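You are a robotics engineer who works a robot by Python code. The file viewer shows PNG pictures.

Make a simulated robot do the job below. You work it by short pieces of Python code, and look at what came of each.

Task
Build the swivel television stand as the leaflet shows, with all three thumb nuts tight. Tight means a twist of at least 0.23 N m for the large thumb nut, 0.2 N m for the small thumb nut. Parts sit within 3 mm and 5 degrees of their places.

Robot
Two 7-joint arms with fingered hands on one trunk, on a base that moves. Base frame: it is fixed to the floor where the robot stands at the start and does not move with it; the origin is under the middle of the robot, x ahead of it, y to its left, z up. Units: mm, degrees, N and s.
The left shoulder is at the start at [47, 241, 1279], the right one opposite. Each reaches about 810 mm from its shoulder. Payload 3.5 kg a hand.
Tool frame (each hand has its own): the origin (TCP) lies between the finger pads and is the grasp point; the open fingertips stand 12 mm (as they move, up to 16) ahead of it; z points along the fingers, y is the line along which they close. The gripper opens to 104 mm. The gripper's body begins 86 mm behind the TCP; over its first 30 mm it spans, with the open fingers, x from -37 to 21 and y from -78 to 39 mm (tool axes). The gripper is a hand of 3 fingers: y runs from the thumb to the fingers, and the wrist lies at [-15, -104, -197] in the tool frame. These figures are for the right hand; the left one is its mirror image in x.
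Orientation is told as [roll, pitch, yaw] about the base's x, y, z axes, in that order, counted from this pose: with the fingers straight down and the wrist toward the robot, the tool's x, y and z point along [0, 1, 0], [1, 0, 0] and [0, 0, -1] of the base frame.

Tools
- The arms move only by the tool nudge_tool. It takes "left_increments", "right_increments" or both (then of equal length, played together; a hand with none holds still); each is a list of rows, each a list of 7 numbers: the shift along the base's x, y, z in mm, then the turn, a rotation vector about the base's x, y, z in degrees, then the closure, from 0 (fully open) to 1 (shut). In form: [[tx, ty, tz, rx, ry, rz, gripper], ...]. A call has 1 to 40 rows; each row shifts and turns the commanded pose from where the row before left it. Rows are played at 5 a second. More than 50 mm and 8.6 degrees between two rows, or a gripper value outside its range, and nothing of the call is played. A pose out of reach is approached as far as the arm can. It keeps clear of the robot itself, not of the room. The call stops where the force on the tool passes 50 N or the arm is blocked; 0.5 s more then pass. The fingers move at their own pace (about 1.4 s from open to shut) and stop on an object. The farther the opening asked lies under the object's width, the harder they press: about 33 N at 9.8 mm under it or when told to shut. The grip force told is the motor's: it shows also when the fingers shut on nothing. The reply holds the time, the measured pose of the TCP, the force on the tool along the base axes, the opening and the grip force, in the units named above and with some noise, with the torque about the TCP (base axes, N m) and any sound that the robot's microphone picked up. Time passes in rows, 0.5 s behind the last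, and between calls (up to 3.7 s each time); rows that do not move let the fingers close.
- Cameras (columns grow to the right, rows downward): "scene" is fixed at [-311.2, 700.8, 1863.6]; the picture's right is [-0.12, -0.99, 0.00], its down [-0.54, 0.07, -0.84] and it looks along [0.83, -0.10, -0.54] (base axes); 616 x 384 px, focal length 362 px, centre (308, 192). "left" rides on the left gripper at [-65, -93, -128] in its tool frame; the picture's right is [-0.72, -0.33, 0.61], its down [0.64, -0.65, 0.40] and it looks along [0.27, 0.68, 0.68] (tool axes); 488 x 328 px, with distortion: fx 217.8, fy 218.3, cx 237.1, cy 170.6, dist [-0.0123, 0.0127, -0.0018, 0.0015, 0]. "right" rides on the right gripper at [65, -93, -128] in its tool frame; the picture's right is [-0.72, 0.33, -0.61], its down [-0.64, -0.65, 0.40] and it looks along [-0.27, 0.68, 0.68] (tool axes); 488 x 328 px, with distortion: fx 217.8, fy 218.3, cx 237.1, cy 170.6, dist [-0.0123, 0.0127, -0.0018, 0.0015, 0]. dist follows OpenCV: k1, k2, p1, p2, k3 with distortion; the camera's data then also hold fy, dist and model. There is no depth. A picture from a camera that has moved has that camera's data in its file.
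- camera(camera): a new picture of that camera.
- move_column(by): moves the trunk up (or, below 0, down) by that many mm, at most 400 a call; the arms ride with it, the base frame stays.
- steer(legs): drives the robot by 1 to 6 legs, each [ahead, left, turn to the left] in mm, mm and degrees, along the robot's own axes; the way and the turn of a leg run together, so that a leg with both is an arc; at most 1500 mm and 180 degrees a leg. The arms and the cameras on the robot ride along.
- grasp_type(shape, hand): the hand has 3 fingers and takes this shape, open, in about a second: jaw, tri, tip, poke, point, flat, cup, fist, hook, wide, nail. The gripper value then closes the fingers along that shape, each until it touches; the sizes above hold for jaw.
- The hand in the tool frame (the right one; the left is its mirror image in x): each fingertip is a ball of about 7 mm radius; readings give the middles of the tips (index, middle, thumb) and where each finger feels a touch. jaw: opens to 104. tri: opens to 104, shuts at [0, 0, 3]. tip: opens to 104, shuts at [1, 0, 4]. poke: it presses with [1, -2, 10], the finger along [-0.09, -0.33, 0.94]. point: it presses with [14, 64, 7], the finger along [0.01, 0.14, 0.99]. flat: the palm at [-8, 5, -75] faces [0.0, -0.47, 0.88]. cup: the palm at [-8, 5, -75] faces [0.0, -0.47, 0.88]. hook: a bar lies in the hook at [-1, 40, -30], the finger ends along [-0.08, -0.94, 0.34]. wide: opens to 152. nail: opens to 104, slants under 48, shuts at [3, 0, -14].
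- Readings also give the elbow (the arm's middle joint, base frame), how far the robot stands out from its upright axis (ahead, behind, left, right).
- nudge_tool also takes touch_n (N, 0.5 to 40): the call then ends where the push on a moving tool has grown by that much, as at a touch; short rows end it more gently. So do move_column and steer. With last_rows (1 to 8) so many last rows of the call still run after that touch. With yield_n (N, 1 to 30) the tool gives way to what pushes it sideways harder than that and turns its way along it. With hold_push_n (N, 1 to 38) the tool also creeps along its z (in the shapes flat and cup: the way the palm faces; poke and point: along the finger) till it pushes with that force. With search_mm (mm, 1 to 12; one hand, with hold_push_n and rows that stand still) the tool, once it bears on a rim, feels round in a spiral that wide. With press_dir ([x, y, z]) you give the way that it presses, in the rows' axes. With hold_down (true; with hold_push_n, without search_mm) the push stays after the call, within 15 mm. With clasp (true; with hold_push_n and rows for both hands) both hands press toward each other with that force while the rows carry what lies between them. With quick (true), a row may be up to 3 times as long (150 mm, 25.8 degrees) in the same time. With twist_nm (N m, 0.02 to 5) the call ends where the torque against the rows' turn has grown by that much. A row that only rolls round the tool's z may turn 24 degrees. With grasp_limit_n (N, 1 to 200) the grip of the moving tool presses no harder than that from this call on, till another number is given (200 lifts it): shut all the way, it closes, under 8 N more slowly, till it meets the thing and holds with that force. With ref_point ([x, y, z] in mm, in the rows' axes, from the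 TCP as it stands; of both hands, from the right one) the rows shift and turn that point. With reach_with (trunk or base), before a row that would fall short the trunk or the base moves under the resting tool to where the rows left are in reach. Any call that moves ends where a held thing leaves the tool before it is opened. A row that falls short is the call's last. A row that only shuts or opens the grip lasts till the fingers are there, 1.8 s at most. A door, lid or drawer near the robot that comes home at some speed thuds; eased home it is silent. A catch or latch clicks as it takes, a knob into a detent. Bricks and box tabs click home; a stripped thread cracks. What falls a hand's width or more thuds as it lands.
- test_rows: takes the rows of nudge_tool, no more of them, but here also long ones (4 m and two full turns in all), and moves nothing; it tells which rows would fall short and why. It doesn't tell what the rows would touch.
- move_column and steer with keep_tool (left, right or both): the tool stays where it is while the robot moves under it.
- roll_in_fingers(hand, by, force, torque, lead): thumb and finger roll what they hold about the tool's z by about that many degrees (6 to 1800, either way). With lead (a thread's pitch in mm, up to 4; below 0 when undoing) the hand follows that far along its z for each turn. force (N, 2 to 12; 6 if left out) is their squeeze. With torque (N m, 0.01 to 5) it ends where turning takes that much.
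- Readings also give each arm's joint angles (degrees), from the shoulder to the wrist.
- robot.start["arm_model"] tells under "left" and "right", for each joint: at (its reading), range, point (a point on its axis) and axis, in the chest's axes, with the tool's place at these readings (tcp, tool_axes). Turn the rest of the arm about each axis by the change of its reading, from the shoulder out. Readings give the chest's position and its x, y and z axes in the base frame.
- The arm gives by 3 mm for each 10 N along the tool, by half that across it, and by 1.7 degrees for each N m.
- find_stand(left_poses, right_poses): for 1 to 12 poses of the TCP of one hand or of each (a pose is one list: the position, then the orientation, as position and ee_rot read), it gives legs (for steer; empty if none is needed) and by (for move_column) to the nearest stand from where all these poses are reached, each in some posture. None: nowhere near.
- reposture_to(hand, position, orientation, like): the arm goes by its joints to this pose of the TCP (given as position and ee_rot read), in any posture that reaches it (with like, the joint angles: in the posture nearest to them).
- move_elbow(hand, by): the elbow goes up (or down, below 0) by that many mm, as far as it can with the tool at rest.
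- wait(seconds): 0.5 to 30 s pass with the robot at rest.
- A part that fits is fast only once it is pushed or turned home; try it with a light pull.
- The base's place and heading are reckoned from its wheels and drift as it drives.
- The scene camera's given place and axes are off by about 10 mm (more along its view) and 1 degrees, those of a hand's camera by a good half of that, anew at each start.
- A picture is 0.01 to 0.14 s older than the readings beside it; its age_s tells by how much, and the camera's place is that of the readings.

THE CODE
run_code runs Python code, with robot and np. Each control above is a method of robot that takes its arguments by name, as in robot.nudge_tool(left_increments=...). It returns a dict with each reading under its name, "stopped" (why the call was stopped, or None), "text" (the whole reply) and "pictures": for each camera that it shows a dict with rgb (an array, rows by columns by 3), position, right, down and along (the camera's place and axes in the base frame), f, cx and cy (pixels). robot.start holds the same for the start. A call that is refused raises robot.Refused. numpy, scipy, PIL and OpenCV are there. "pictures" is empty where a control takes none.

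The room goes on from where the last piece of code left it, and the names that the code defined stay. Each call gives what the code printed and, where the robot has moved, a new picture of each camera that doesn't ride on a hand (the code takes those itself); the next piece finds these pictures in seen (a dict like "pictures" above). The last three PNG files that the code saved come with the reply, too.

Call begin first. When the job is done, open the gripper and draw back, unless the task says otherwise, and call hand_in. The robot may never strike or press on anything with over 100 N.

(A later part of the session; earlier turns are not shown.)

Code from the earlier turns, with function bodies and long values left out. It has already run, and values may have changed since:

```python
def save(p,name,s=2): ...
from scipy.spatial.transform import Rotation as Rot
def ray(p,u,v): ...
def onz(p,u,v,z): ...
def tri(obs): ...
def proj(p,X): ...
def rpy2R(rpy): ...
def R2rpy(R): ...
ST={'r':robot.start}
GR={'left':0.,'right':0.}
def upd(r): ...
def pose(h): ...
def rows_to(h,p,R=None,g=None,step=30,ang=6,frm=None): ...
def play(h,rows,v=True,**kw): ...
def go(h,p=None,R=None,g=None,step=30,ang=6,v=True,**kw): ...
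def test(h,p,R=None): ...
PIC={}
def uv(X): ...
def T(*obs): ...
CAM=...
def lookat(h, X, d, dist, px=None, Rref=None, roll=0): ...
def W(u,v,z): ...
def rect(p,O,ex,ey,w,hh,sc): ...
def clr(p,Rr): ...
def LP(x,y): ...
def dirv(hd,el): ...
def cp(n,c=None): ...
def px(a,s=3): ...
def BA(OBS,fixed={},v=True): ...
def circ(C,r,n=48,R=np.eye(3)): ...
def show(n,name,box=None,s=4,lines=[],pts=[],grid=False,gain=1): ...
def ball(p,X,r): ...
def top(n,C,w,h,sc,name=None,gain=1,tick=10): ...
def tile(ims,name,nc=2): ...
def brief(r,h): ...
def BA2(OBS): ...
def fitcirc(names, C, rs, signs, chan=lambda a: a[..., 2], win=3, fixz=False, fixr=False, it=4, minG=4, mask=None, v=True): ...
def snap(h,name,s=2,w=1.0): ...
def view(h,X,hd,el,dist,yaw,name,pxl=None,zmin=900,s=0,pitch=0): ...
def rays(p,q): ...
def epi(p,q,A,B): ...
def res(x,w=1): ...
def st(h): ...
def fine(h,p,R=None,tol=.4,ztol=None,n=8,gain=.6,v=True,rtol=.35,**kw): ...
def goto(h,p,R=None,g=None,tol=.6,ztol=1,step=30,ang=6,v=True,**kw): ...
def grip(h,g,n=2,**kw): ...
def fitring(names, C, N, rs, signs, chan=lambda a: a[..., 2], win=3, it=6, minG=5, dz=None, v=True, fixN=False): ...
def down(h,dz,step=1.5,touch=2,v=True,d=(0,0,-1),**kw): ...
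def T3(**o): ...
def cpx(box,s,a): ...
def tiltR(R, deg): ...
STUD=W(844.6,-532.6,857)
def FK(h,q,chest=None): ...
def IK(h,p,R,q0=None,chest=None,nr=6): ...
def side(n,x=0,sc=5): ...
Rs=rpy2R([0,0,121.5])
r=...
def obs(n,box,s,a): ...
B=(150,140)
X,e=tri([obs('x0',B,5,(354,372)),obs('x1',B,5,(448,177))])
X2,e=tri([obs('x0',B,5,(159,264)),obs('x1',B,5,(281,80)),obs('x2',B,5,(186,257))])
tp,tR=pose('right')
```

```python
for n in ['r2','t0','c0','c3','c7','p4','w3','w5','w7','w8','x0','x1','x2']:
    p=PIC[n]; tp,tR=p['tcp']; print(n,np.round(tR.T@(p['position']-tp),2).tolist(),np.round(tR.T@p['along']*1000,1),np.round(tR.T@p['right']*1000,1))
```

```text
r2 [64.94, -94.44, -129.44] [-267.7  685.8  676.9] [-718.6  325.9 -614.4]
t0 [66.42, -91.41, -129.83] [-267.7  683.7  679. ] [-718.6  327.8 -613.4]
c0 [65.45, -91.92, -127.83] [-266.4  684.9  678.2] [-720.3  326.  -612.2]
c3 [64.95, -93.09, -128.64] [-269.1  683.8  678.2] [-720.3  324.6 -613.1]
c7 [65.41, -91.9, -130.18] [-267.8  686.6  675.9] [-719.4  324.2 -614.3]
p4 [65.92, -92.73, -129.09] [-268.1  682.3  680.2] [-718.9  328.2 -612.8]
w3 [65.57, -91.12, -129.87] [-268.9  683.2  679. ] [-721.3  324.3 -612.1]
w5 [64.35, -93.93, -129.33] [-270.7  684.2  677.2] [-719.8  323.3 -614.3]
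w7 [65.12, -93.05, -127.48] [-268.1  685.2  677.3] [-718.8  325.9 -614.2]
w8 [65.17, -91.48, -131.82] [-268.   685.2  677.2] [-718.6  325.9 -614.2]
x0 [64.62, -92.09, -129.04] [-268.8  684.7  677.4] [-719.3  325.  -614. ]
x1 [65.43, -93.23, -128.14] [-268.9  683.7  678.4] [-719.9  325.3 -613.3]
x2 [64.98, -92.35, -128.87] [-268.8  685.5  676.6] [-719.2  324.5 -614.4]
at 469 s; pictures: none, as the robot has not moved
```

```python
go('right',pose('right')[0]+[0,0,10],v=False,step=5)
p=snap('right','z',0); c0=p['position'].copy(); t0=pose('right')[0]; cum=np.zeros(3)
xs0=None
for d in [(0,0,1),(0,0,1),(-1,0,0),(-1,0,0),(0,-1,0),(0,-.5,0),(.5,0,0),(0,0,-.5)]:
    play('right',[[*d,0,0,0,1]],v=False); p=snap('right','z',0,.6); cum+=d
    x=fitcirc(['z'],W(845.2,-535,849.5),[64],[-1],chan=lambda a:a.mean(2),fixr=True,fixz=True,v=False)
    print(cum,'cam',np.round(p['position']-c0,2).tolist(),'tcp',pose('right')[0]-t0,'disc',np.round(uv(x[:3]),2).tolist())
```

```text
[0. 0. 1.] cam [1.1, 1.5, 0.6] tcp [-0.7  0.3  1.4] disc [846.72, -536.52, 849.5]
[0. 0. 2.] cam [1.6, 1.8, 0.9] tcp [ 1.4 -0.4  0.5] disc [846.71, -536.53, 849.5]
[-1.  0.  2.] cam [0.5, -0.1, 1.1] tcp [ 0.6 -0.4  1.5] disc [845.61, -538.43, 849.5]
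[-2.  0.  2.] cam [-0.6, -0.1, 1.5] tcp [-0.2  0.1  2.4] disc [845.35, -538.19, 849.5]
[-2. -1.  2.] cam [-0.9, -0.2, 2.6] tcp [-1.6 -1.4  1.5] disc [845.69, -537.24, 849.5]
[-2.  -1.5  2. ] cam [-0.8, -0.2, 2.7] tcp [-1.6 -1.4  1.6] disc [845.67, -537.09, 849.5]
[-1.5 -1.5  2. ] cam [-0.9, -0.2, 2.7] tcp [-1.6 -1.3  1.6] disc [845.78, -537.73, 849.5]
[-1.5 -1.5  1.5] cam [-1.5, -0.7, 0.0] tcp [-1.6 -1.7  0.8] disc [845.7, -536.95, 849.5]
at 480 s; pictures: scene
```

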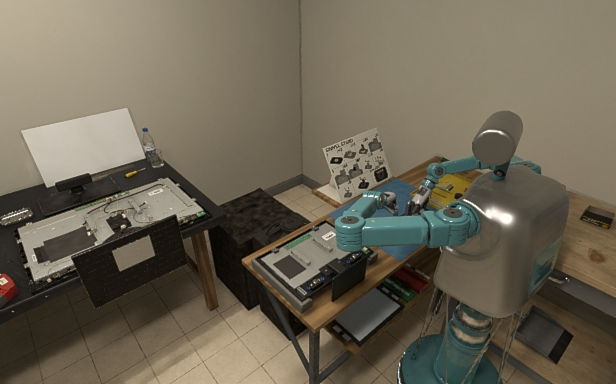

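```python
for h in ('left','right'):
    ts=[];Ms=[]
    for n,p in PIC.items():
        if p.get('hand')==h and 'rd' in p:
            tp,tR=p['tcp']; ts.append(tR.T@(p['position']-tp)); Ms.append(tR.T@np.stack([p['right'],p['down'],p['along']],1))
    u_,_,vt=np.linalg.svd(np.mean(Ms,0)); CAM[h]=dict(t=np.mean(ts,0),M=u_@vt); print(h,len(ts),CAM[h]['t'],np.std(ts,0))
def raw(h):
    r=ST['r']; return np.array(r[h+'_position'],float),rpy2R(r[h+'_ee_rot'])
EST={}
def reset(h):
    p,R=raw(h); EST[h]=dict(p=p,P=np.eye(3)*.6,R=R,Pr=.02,last={'t':p.copy()})
def meas(h,p,R,key):
    E=EST[h]; l=E['last'].get(key)
    if l is not None and np.linalg.norm(l-p)<.3 and np.trace(E['P'])<1.9: return
    E['last'][key]=p.copy(); inn=p-E['p']; rv=Rot.from_matrix(R@E['R'].T).as_rotvec(degrees=True)
    if np.linalg.norm(inn)>4: E['P']=E['P']+np.eye(3)*100
    if np.linalg.norm(rv)>.6: E['Pr']+=5
    K=E['P']@np.linalg.inv(E['P']+np.eye(3)*.55); E['p']=E['p']+K@inn; E['P']=(np.eye(3)-K)@E['P']
    k=E['Pr']/(E['Pr']+.015); E['R']=Rot.from_rotvec(rv*k,degrees=True).as_matrix()@E['R']; E['Pr']*=1-k
reset('left');reset('right')
def pose(h): return EST[h]['p'].copy(),EST[h]['R'].copy()
def upd(r):
    if 'left_position' in r:
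        ST['r']=r
        for h in EST: meas(h,*raw(h),'t')
    return r
def play(h,rows,v=True,**kw):
    for i in range(0,len(rows),40):
        rr=rows[i:i+40]; r=robot.nudge_tool(**{h+'_increments':rr},**kw); E=EST[h]; A=np.array(rr); d=A[:,:3].sum(0); L_=np.linalg.norm(d)
        ang=np.linalg.norm(A[:,3:6],axis=1).sum()
        for a in A: E['R']=Rot.from_rotvec(a[3:6],degrees=True).as_matrix()@E['R']
        E['p']=E['p']+d
        if L_>0 or ang>0: E['P']=E['P']+np.eye(3)*(.1**2+(.012*L_)**2+(.04*ang)**2); E['Pr']+=.02**2+(.003*L_)**2+(.02*ang)**2
        if r['stopped']:
            E['P']=E['P']+np.eye(3)*.1+(np.outer(d,d)*4); E['Pr']+=ang**2
        if any(k in kw for k in('hold_push_n','yield_n','search_mm','ref_point')): E['P']=E['P']+(np.diag([.3,.3,50]) if 'search_mm' not in kw and 'yield_n' not in kw else np.eye(3)*50)
        upd(r); GR[h]=rr[-1][6]
        if r['stopped']: break
    if v: brief(r,h)
    return r
def snap(h,name,s=2,w=.8):
    if w: upd(robot.wait(seconds=w))
    r=robot.camera(camera=h); p=dict(r['pictures'][h])
    if h!='scene':
        Rc=np.stack([p['right'],p['down'],p['along']],1)@CAM[h]['M'].T; u_,_,vt=np.linalg.svd(Rc); Rc=u_@vt
        meas(h,p['position']-EST[h]['R']@CAM[h]['t'],Rc,'c'); tp,tR=pose(h)
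        p['position']=tp+tR@CAM[h]['t']; p['right'],p['down'],p['along']=(tR@CAM[h]['M']).T
        p['tcp']=(tp,tR); p['hand']=h; p['tips']=np.array(ST['r'][h+'_fingertips']); p['rd']=ST['r']; p['cmd']=CUM[h].copy()
    PIC[name]=p
    if s: save(p,name+'.png',s)
    return p
CUM={'left':np.zeros(3),'right':np.zeros(3)}
_play=play
def play(h,rows,v=True,**kw):
    CUM[h]=CUM[h]+np.array(rows)[:,:3].sum(0); return _play(h,rows,v,**kw)
def fine(h,p,R=None,tol=.4,ztol=None,n=3,v=True,rtol=.35,**kw):
    if ztol is None: ztol=tol
    for i in range(n+1):
        q,Q=pose(h); e=np.array(p)-q; rv=np.zeros(3) if R is None else Rot.from_matrix(R@Q.T).as_rotvec(degrees=True)
        if (np.linalg.norm(e[:2])<tol and abs(e[2])<ztol and np.linalg.norm(rv)<rtol) or i==n: break
        if np.linalg.norm(rv)<rtol*.7: rv*=0
        r=play(h,[[*map(float,e),*map(float,rv),GR[h]],[0,0,0,0,0,0,GR[h]]],v=False,**kw)
        if r['stopped']: break
    if v: brief(ST['r'],h); print('   fine',i,'err',uv(pose(h)[0]-p))
def rel(h,d,step=6,**kw):
    n=int(max(1,np.ceil(np.linalg.norm(d)/step))); return play(h,[[*map(float,np.array(d)/n),0,0,0,GR[h]]]*n,**kw)
def chain(names):
    # give the pictures positions that follow the commands exactly, anchored on the last
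    b=PIC[names[-1]]
    for n in names[:-1]:
        p=PIC[n]; d=p['cmd']-b['cmd']; p['position']=b['position']+d
        for k in('right','down','along'): p[k]=b[k]
        p['tcp']=(b['tcp'][0]+d,b['tcp'][1])
goto('right',W(846,-585,872),Rs,step=8,tol=1,ztol=1,v=False); snap('right','x0',0)
rel('right',W(20,30,-8),v=False); snap('right','x1',0)
rel('right',W(-18,21,22),v=False); snap('right','x2',0)
chain(['x0','x1','x2']); print(uv(pose('right')[0]))
B=(150,140,290,280)
tile([show(n,None,B,5,gain=1.1,pts=[W(845.5,-535,859)]) for n in ('x0','x1','x2')],'a')
```

```text
left 10 [ -64.5  -92.6 -128.8] [0.8 0.6 0.8]
right 33 [  65.   -92.4 -129.1] [0.6 0.8 0.8]
[ 848.4 -535.1  886.2]
at 488 s; pictures: scene, a.png
```

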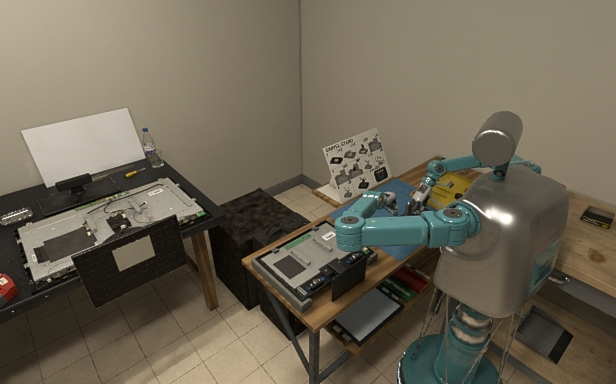

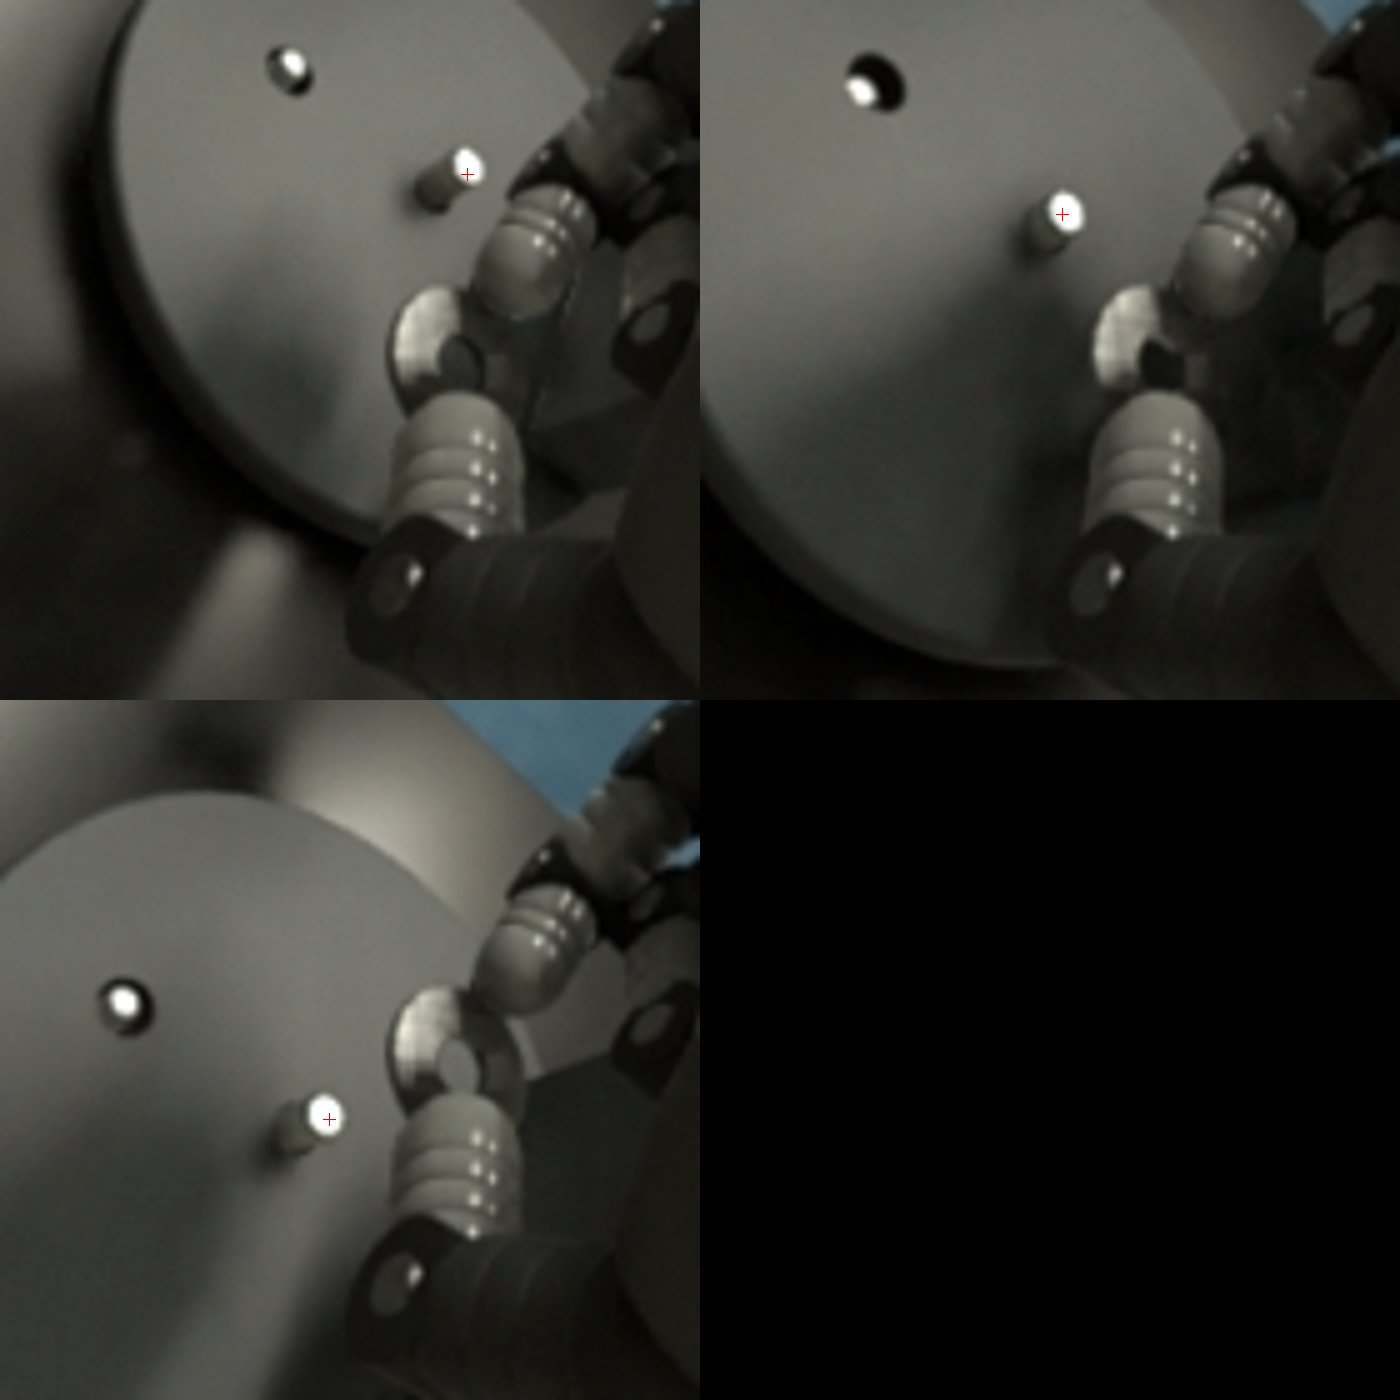

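```python
def blob(n,c,r=6,thr=200,dark=False,chan=lambda a:a.mean(2)):
    a=chan(PIC[n]['rgb'].astype(float)); x0,y0=int(round(c[0])),int(round(c[1]))
    yy,xx=np.mgrid[y0-r:y0+r+1,x0-r:x0+r+1]; w=a[y0-r:y0+r+1,x0-r:x0+r+1]; w=np.clip((thr-w) if dark else (w-thr),0,40)*((xx-c[0])**2+(yy-c[1])**2<=r*r)
    return (w*xx).sum()/w.sum(),(w*yy).sum()/w.sum()
o=[(cp(n),*blob(n,cpx(B,5,a),thr=170)) for n,a in (('x0',(469,166)),('x1',(366,212)),('x2',(325,414)))]
SX,e=tri(o); print(uv(SX),e)
for z in (857,859): print([uv(onz(*q,z)) for q in o])
tp,tR=pose('right')
for zt in (-8.5,-9.5): print(tR.T@(onz(*obs('x2',B,5,(457,365)),tp[2]-zt)-tp))
```

```text
[ 844.  -536.1  861.6] [0.5 0.9 0.5]
[array([ 846.1, -531.1,  857. ]), array([ 846.9, -532.3,  857. ]), array([ 845.6, -533.7,  857. ])]
[array([ 845. , -533.1,  859. ]), array([ 846.1, -533.9,  859. ]), array([ 844.7, -534.8,  859. ])]
[ 4.  -1.9 -8.5]
[ 4.5 -2.7 -9.5]
at 488 s; pictures: none, as the robot has not moved
```

```python
SX=W(845,-534.5,859); wT=np.array([3.9,-1.8,-7.5])
tp,tR=pose('right'); Pt=SX-tR@wT
rel('right',Pt+[0,0,2.5]-tp,step=4,touch_n=2)
snap('right','x3',0); print(uv(pose('right')[0]+tR@wT))
rel('right',[0,0,-2],step=1,touch_n=2)
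snap('right','x4',0); print(uv(pose('right')[0]+tR@wT))
B2=(215,185,275,245)
tile([show(n,None,B2,12,gain=1.3,lines=[circ(SX,3)]) for n in ('x3','x4')],'a')
```

```text
right t 490.1 uvz [ 848.3 -533.8  853.2] rot [0.1, 0.1, 121.6] F [0.0, -0.4, 0.0] T [-0.02, 0.01, 0.0] w 16.0 gf 4.8 stop None
   > right_touch: [[-0.8, 10.5, -6.5], -, [-0.2, -11.6, -7.3]]
   > right joints allow a turn about the tool's z of: [170.0, -160.0]
[ 844.6 -535.   861.1]
right t 491.6 uvz [ 850.1 -533.7  852.3] rot [0.1, 0.1, 121.6] F [-0.8, -0.8, -0.1] T [-0.03, 0.02, -0.02] w 16.0 gf 4.4 stop None
   > right_touch: [[-1.0, 10.3, -6.9], -, [-1.0, -12.2, -6.8]]
   > right joints allow a turn about the tool's z of: [170.0, -160.0]
[ 844.9 -535.1  859.2]
at 492 s; pictures: scene, a.png
```

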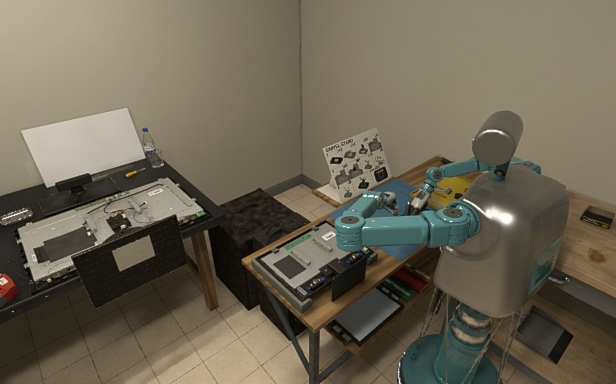

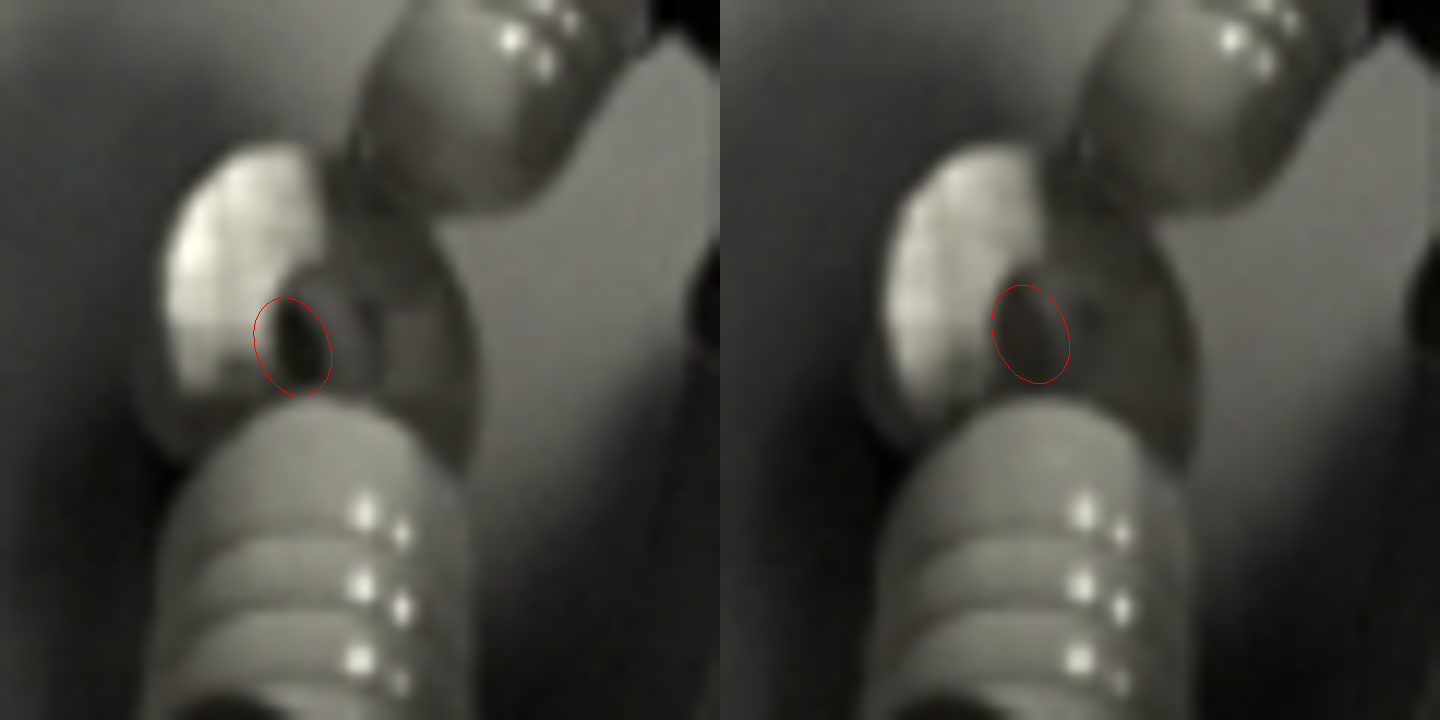

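```python
rel('right',[0,0,-2],step=.7,touch_n=2); snap('right','x3',0)
ims=[show('x3',None,B2,12,gain=1.8,lines=[circ(SX,3)])]
if not ST['r']['stopped']:
    rel('right',[0,0,-2],step=.7,touch_n=2); snap('right','x4',0); ims.append(show('x4',None,B2,12,gain=1.8,lines=[circ(SX,3)]))
brief(ST['r'],'right'); print(uv(pose('right')[0]+tR@wT))
tile(ims,'a')
```

```text
right t 493.2 uvz [ 847.9 -533.5  849.8] rot [0.1, 0.1, 121.6] F [-0.3, -0.2, 0.4] T [0.02, -0.02, 0.01] w 16.0 gf 4.6 stop None
   > right_touch: [[-0.7, 10.4, -6.8], -, [-0.1, -11.7, -6.9]]
   > right joints allow a turn about the tool's z of: [170.0, -160.0]
right t 494.8 uvz [ 850.  -533.3  847.6] rot [0.1, 0.1, 121.6] F [-0.1, -1.0, -0.2] T [-0.04, 0.01, 0.0] w 16.0 gf 4.9 stop None
   > right_touch: [[-0.2, 9.2, -8.2], -, [0.3, -12.4, -7.9]]
   > right joints allow a turn about the tool's z of: [170.0, -160.0]
right t 495.6 uvz [ 850.  -533.3  847.7] rot [0.1, 0.1, 121.6] F [-0.2, -0.4, -0.2] T [0.0, 0.0, 0.02] w 16.0 gf 5.1 stop None
   > left_mean force: [-0.18, -0.01, -0.17]
   > right_mean force: [-0.29, 0.28, 0.02]
   > right_touch: [[0.1, 9.5, -6.5], -, [-0.5, -12.0, -7.3]]
[ 845.1 -534.9  855.3]
at 496 s; pictures: scene, a.png
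```

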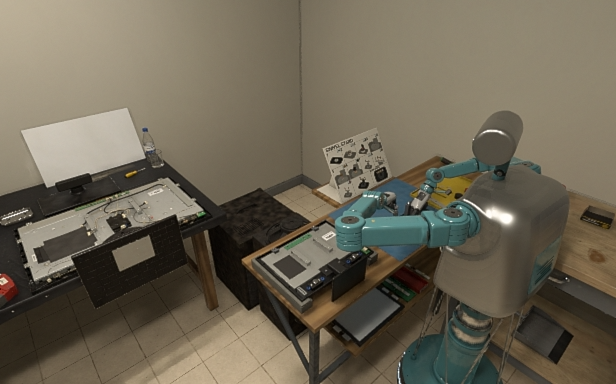

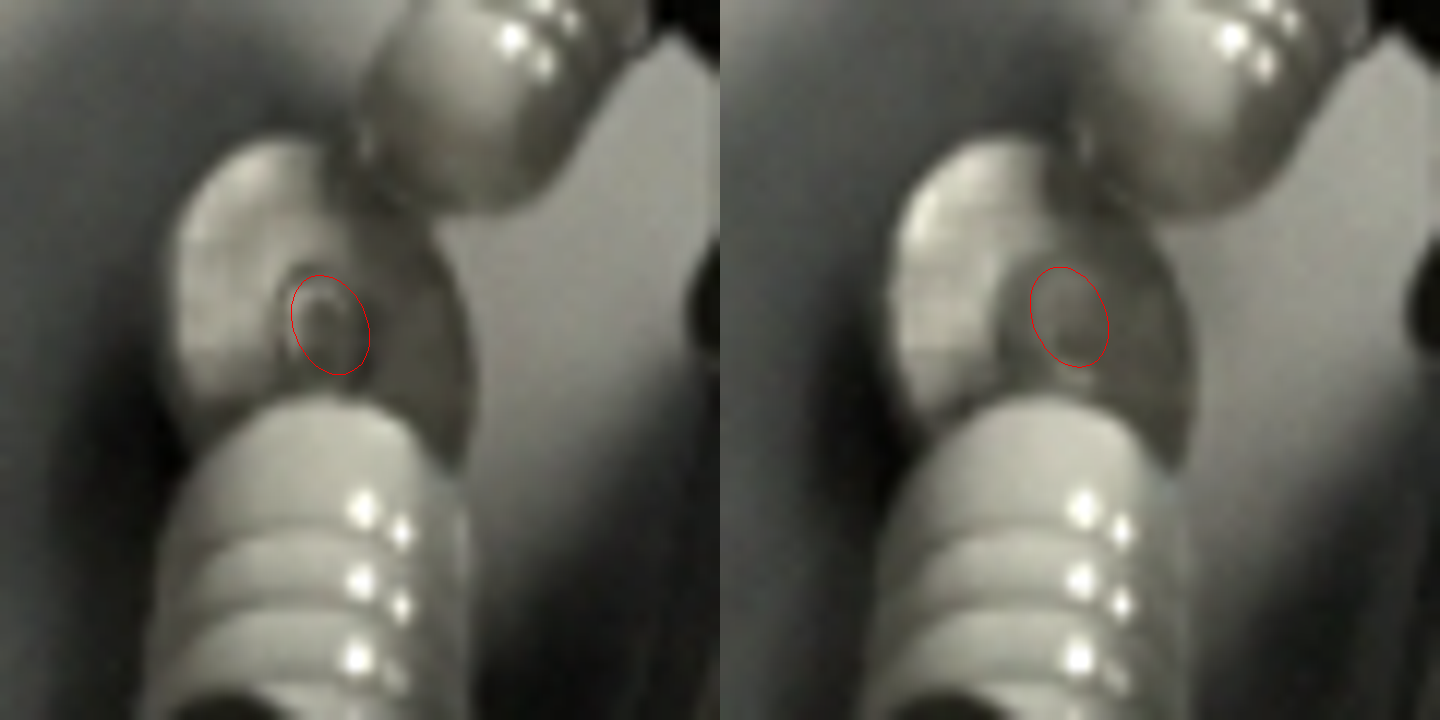

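```python
r=down('right',8,step=.8,touch=2); snap('right','x3',0)
z=pose('right')[0][2]; print(z)
if z<844.5:
    rel('right',[0,0,.6],v=False)
    play('right',[[0,0,0,0,0,0,g] for g in (.84,.8,.76,.72,.68,.66,.66)])
    rel('right',[0,0,12],step=3,v=False); rel('right',[0,0,30],step=10,v=False)
    snap('right','x4',0)
tile([show(n,None,(170,170,280,280),7,gain=1.5) for n in('x3','x4')],'a')
```

```text
right t 497.8 uvz [ 849.1 -533.9  841.7] rot [0.1, 0.1, 121.6] F [0.2, -1.1, 0.8] T [0.01, 0.04, -0.01] w 15.4 gf 5.0 stop stopped in row 8 (right hand): the force on the tool changed by as much as was asked; the commanded pose now lies on the row's line, as far along as the tool got
   > right_touch: [[1.9, 11.2, -6.7], -, [2.6, -12.2, -6.3]]
   > right joints allow a turn about the tool's z of: [170.0, -160.0]
   > stopped in row 8 (right hand): the force on the tool changed by as much as was asked; the commanded pose now lies on the row's line, as far along as the tool got
841.4853766476325
right t 501.2 uvz [ 849.2 -533.8  841.7] rot [0.1, 0.1, 121.6] F [0.2, -0.1, 0.9] T [0.02, 0.02, -0.02] w 34.5 gf 0.1 stop None
   > left_mean force: [-0.04, 0.1, -0.06]
   > right_mean force: [0.05, -0.21, 0.21]
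   > right joints allow a turn about the tool's z of: [170.0, -160.0]
at 504 s; pictures: scene, a.png
```

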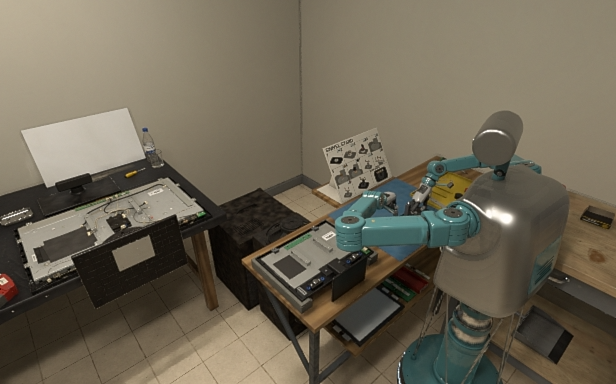

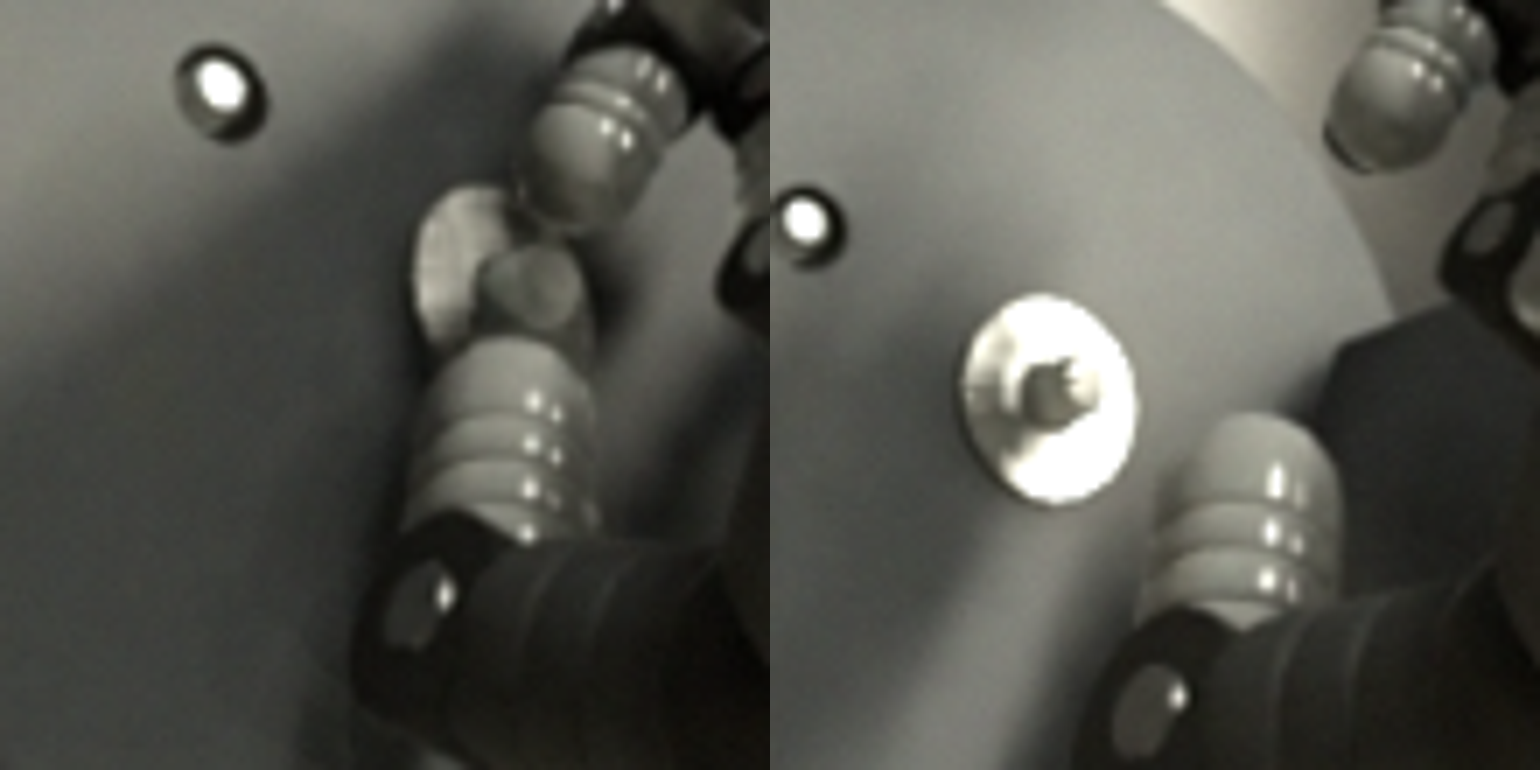

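```python
rel('right',W(-25,-20,40),step=15,v=False)
upd(robot.grasp_type(shape='tip',hand='right')); GR['right']=0
NL=W(803.5,-819.7,837.3)
test('right',NL,Rs); print([(round(m),x.round(),uv(e).round()) for m,x,e in IK('right',NL,Rs,ST['r']['right_joint angles'],nr=1)])
goto('right',W(810,-800,930),Rs,g=.58,tol=3,ztol=3,v=False); print(uv(np.array(ST['r']['right_elbow'])))
goto('right',W(803.5,-819.7,872),Rs,g=.58,step=10,tol=1,ztol=1); print(uv(np.array(ST['r']['right_elbow'])))
snap('right','m0',3)
```

```text
every row is in reach
right fingertips at the last pose, as now bent (base frame): [[1098.0, -163.0, 835.0], [1137.0, -209.0, 884.0], [1157.0, -261.0, 835.0]]
[(43, array([ 43.,  75., -53.,  84., 118., -72., -96.]), array([ 548., -908., 1126.]))]
[ 541.  -917.  1179.5]
right t 511.2 uvz [ 802.8 -818.6  872. ] rot [0.1, 0.1, 121.5] F [0.6, 0.7, 0.0] T [0.04, 0.0, 0.01] w 42.8 gf 0.0 stop None
   > right joints allow a turn about the tool's z of: [60.0, -110.0]
   fine 1 err [-0.3  0.5  0. ]
[ 547.8 -915.6 1164.2]
at 512 s; pictures: scene, m0.png
```

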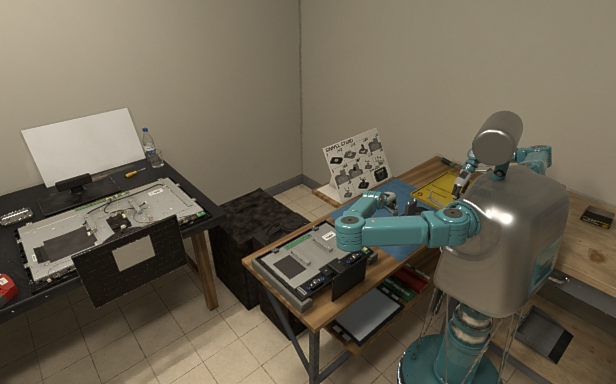

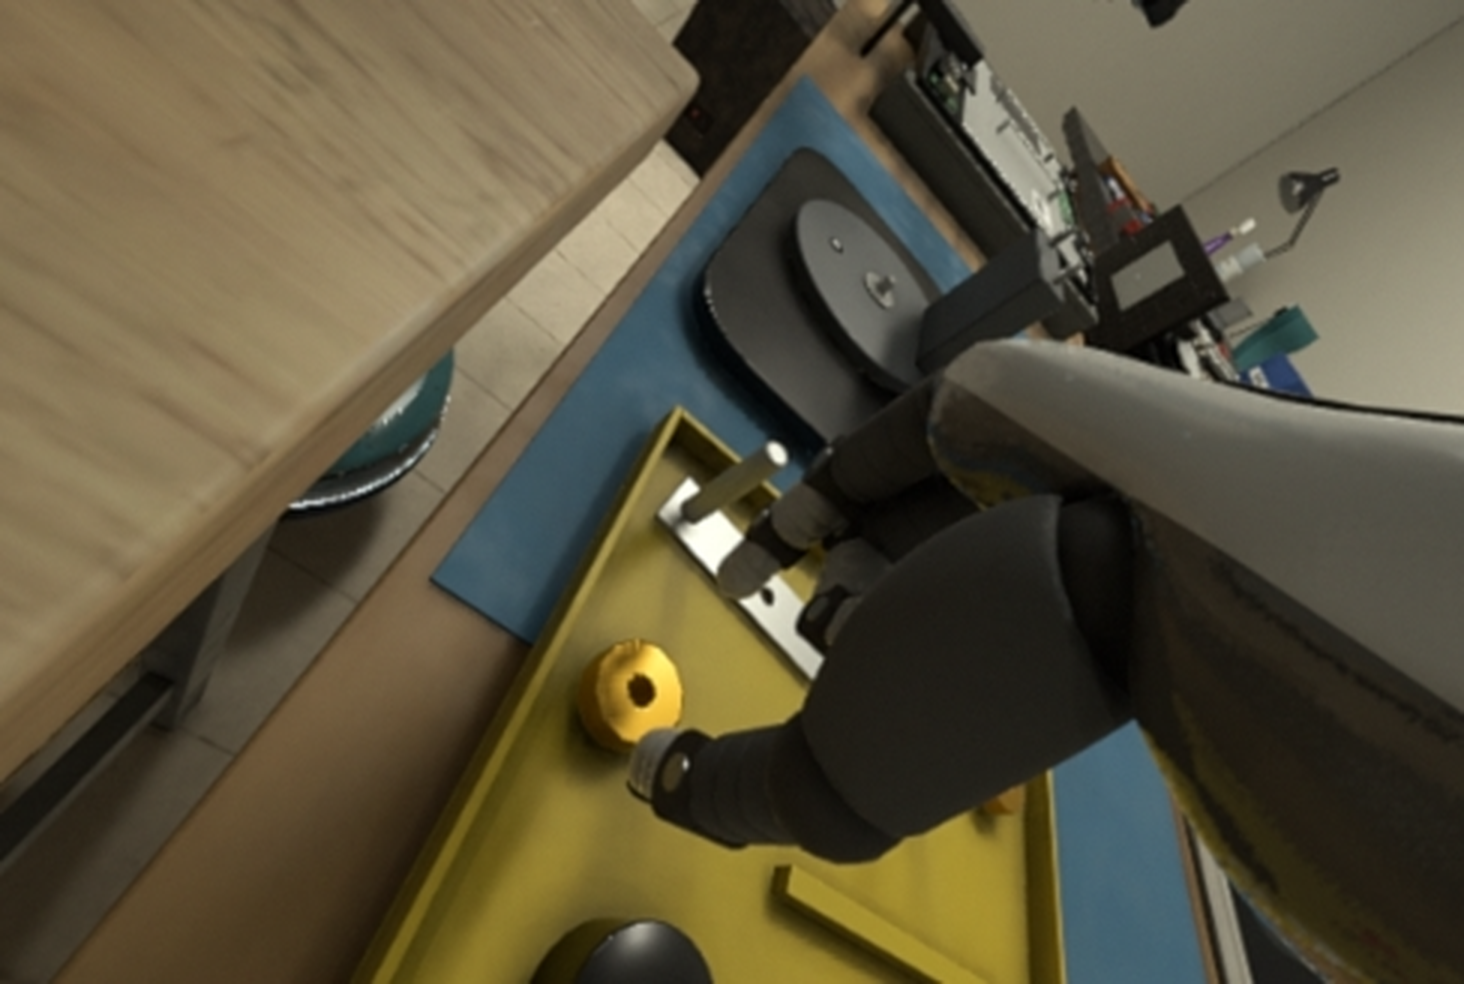

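```python
X,e=T3(m0=(642,690),t0=(283,737),t1=(397,739),t2=(209,686)); print(uv(X),e)
for z in (836,838,840): print(uv(onz(cp('m0'),*px((642,690)),z)))
X=onz(cp('m0'),*px((642,690)),838.5)
Pg=X.copy(); Pg[2]=843
goto('right',Pg,Rs,step=6,tol=.4,ztol=1,v=False,touch_n=3)
r=down('right',12,step=1,touch=2); print(uv(pose('right')[0]))
snap('right','m1',0); show('m1','a',(170,160,290,280),8,gain=1.3);
```

```text
[ 804.9 -819.2  836.6] [1.1 0.1 0.3 1.3]
[ 805.6 -820.   836. ]
[ 804.6 -821.   838. ]
[ 803.7 -822.1  840. ]
right t 515.7 uvz [ 803.6 -821.4  837. ] rot [0.1, 0.1, 121.5] F [0.2, 0.0, -0.1] T [0.01, 0.03, 0.0] w 44.3 gf 0.0 stop stopped in row 8 (right hand): the force on the tool changed by as much as was asked; the commanded pose now lies on the row's line, as far along as the tool got
   > right_touch: [[3.8, 31.9, 12.1], -, -]
   > right joints allow a turn about the tool's z of: [50.0, -110.0]
   > stopped in row 8 (right hand): the force on the tool changed by as much as was asked; the commanded pose now lies on the row's line, as far along as the tool got
[ 803.6 -821.4  837. ]
at 516 s; pictures: scene, a.png
```

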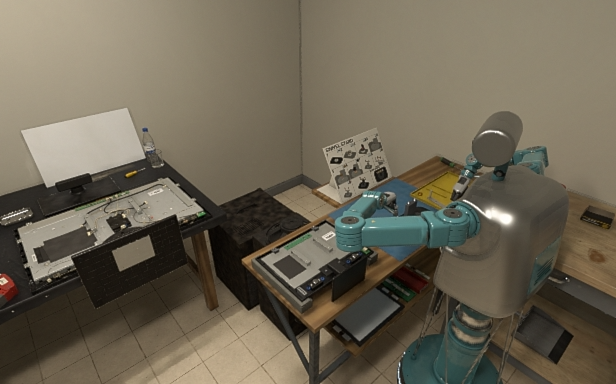

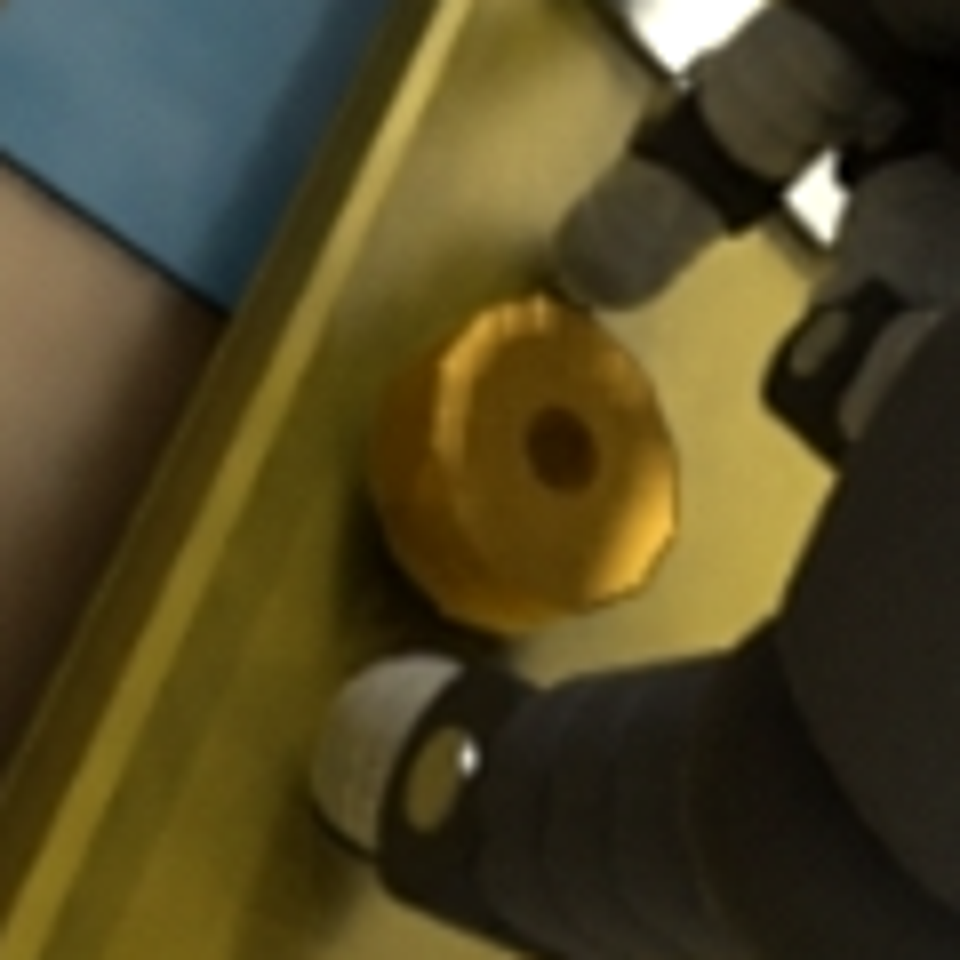

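```python
tp,tR=pose('right'); B=(170,160)
X,e=tri([obs('m1',B,8,(562,450)),(cp('m0'),*px((642,690)))]); print(uv(X),e)
ims=[]
for z in (836.5,839):
    H=onz(*obs('m1',B,8,(562,450)),z); print(z,tR.T@(H-tp)); ims.append(show('m1',None,(205,180,275,250),10,gain=1.3,lines=[circ(H,15),circ([H[0],H[1],824.7],15),circ(H,4)]))
tile(ims,'a')
```

```text
[ 804.8 -820.4  837.1] [0.3 0.3]
836.5 [-1.6  2.4  1.3]
839 [-0.2  0.6 -1.2]
at 516 s; pictures: a.png
```

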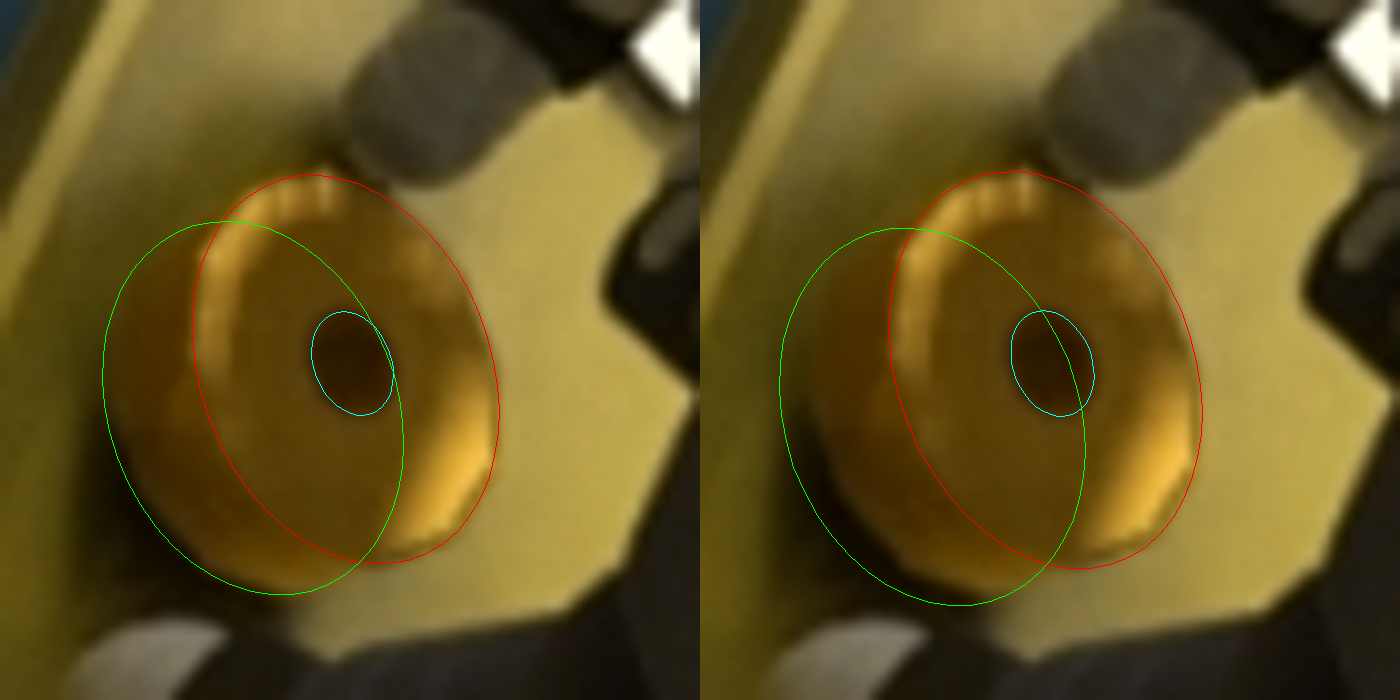

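```python
rel('right',[0,0,.7],v=False); rel('right',tR@[-1.5,2.2,0],v=False)
r=play('right',[[0,0,0,0,0,0,g] for g in (.62,.65,.68,.71,.75,.8,.85,.85,.85,.85)],grasp_limit_n=8); print(r['right_fingertips'])
snap('right','m2',0)
r=rel('right',[0,0,16],step=4)
snap('right','m3',0); brief(ST['r'],'right'); print(ST['r']['right_fingertips'])
tile([show(n,None,(205,180,275,250),10,gain=1.3) for n in('m2','m3')],'a')
```

```text
right t 520.2 uvz [ 803.9 -819.2  839.2] rot [0.1, 0.1, 121.5] F [0.5, 0.1, 0.1] T [0.01, -0.01, 0.0] w 24.0 gf 7.7 stop None
   > left_mean force: [0.03, 0.1, 0.0]
   > right_mean force: [-0.19, -0.3, 0.13]
   > right_touch: [[-0.7, 14.1, 4.1], -, [1.2, -14.4, 3.1]]
   > right joints allow a turn about the tool's z of: [50.0, -110.0]
[[-0.1, 17.3, 4.3], [-7.8, -2.8, -58.2], [-0.3, -20.2, 3.6]]
right t 522.1 uvz [ 805.5 -818.8  854.2] rot [0.0, 0.1, 121.4] F [-0.3, 0.2, -0.6] T [0.01, -0.01, 0.01] w 23.6 gf 8.1 stop None
   > right_touch: [[-0.5, 14.3, 4.1], -, [0.8, -14.2, 2.9]]
   > right joints allow a turn about the tool's z of: [50.0, -110.0]
right t 522.9 uvz [ 805.5 -818.8  854. ] rot [0.1, 0.1, 121.5] F [0.0, -0.6, 0.0] T [-0.03, -0.03, 0.01] w 23.6 gf 7.9 stop None
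   > left_mean force: [0.24, 0.19, -0.45]
   > right_mean force: [-0.02, 0.22, -0.59]
   > right_touch: [[0.3, 14.6, 4.3], -, [1.9, -13.8, 2.6]]
[[-0.7, 19.0, 4.2], [-7.8, -2.8, -58.2], [1.1, -19.7, 3.7]]
at 523 s; pictures: scene, a.png
```

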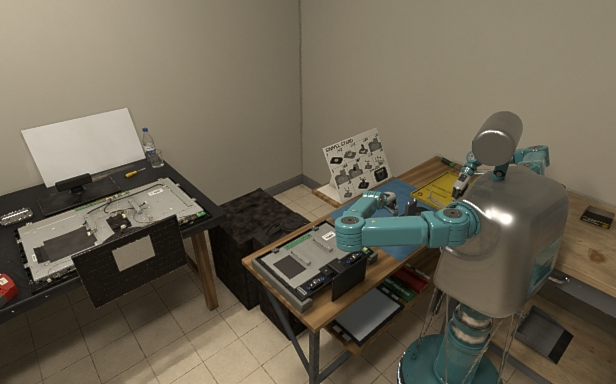

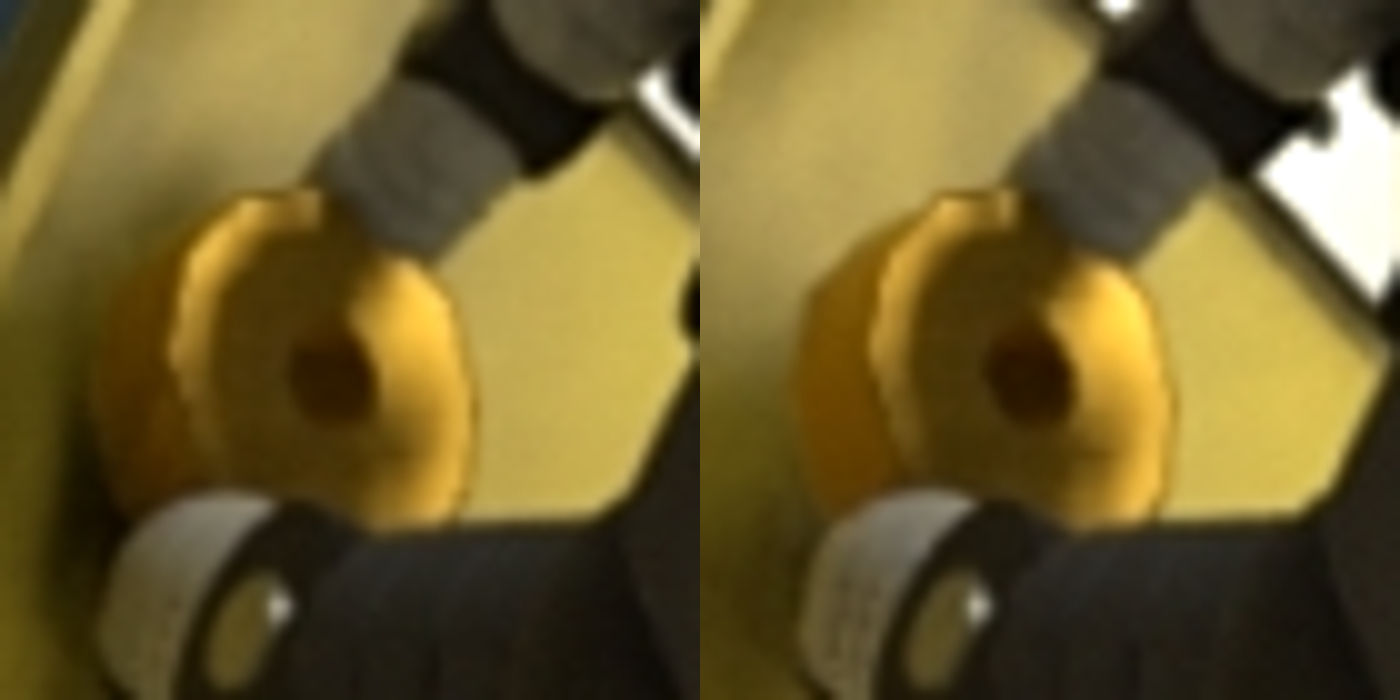

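```python
tp,tR=pose('right'); B=(205,180)
nT=tR.T@(onz(*obs('m3',B,10,(331,375)),tp[2]-1.8)-tp); print(nT)
r=rel('right',[0,0,55],step=10,v=False)
goto('right',W(820,-620,912),Rs,step=12,tol=3,ztol=3,v=False)
goto('right',W(845,-560,895),Rs,step=8,tol=1,ztol=1,v=False); snap('right','x0',0)
rel('right',W(0,25,8),v=False); snap('right','x1',0)
B=(170,150,290,270)
tile([show(n,None,B,6,gain=1,pts=[W(845.2,-535,858.5)],lines=[circ(W(845.2,-535,850.3),12)]) for n in ('x0','x1')],'a'); brief(ST['r'],'right')
```

```text
[-0.5  0.7  1.8]
right t 534.2 uvz [ 846.  -536.   904.2] rot [0.1, 0.1, 121.6] F [0.8, 0.1, -0.9] T [-0.05, -0.01, 0.01] w 24.5 gf 7.9 stop None
   > left_mean force: [0.29, -0.08, 0.24]
   > right_mean force: [0.22, -0.05, -0.73]
   > right_touch: [[0.6, 13.0, 3.8], -, [0.4, -14.8, 3.7]]
at 534 s; pictures: scene, a.png
```

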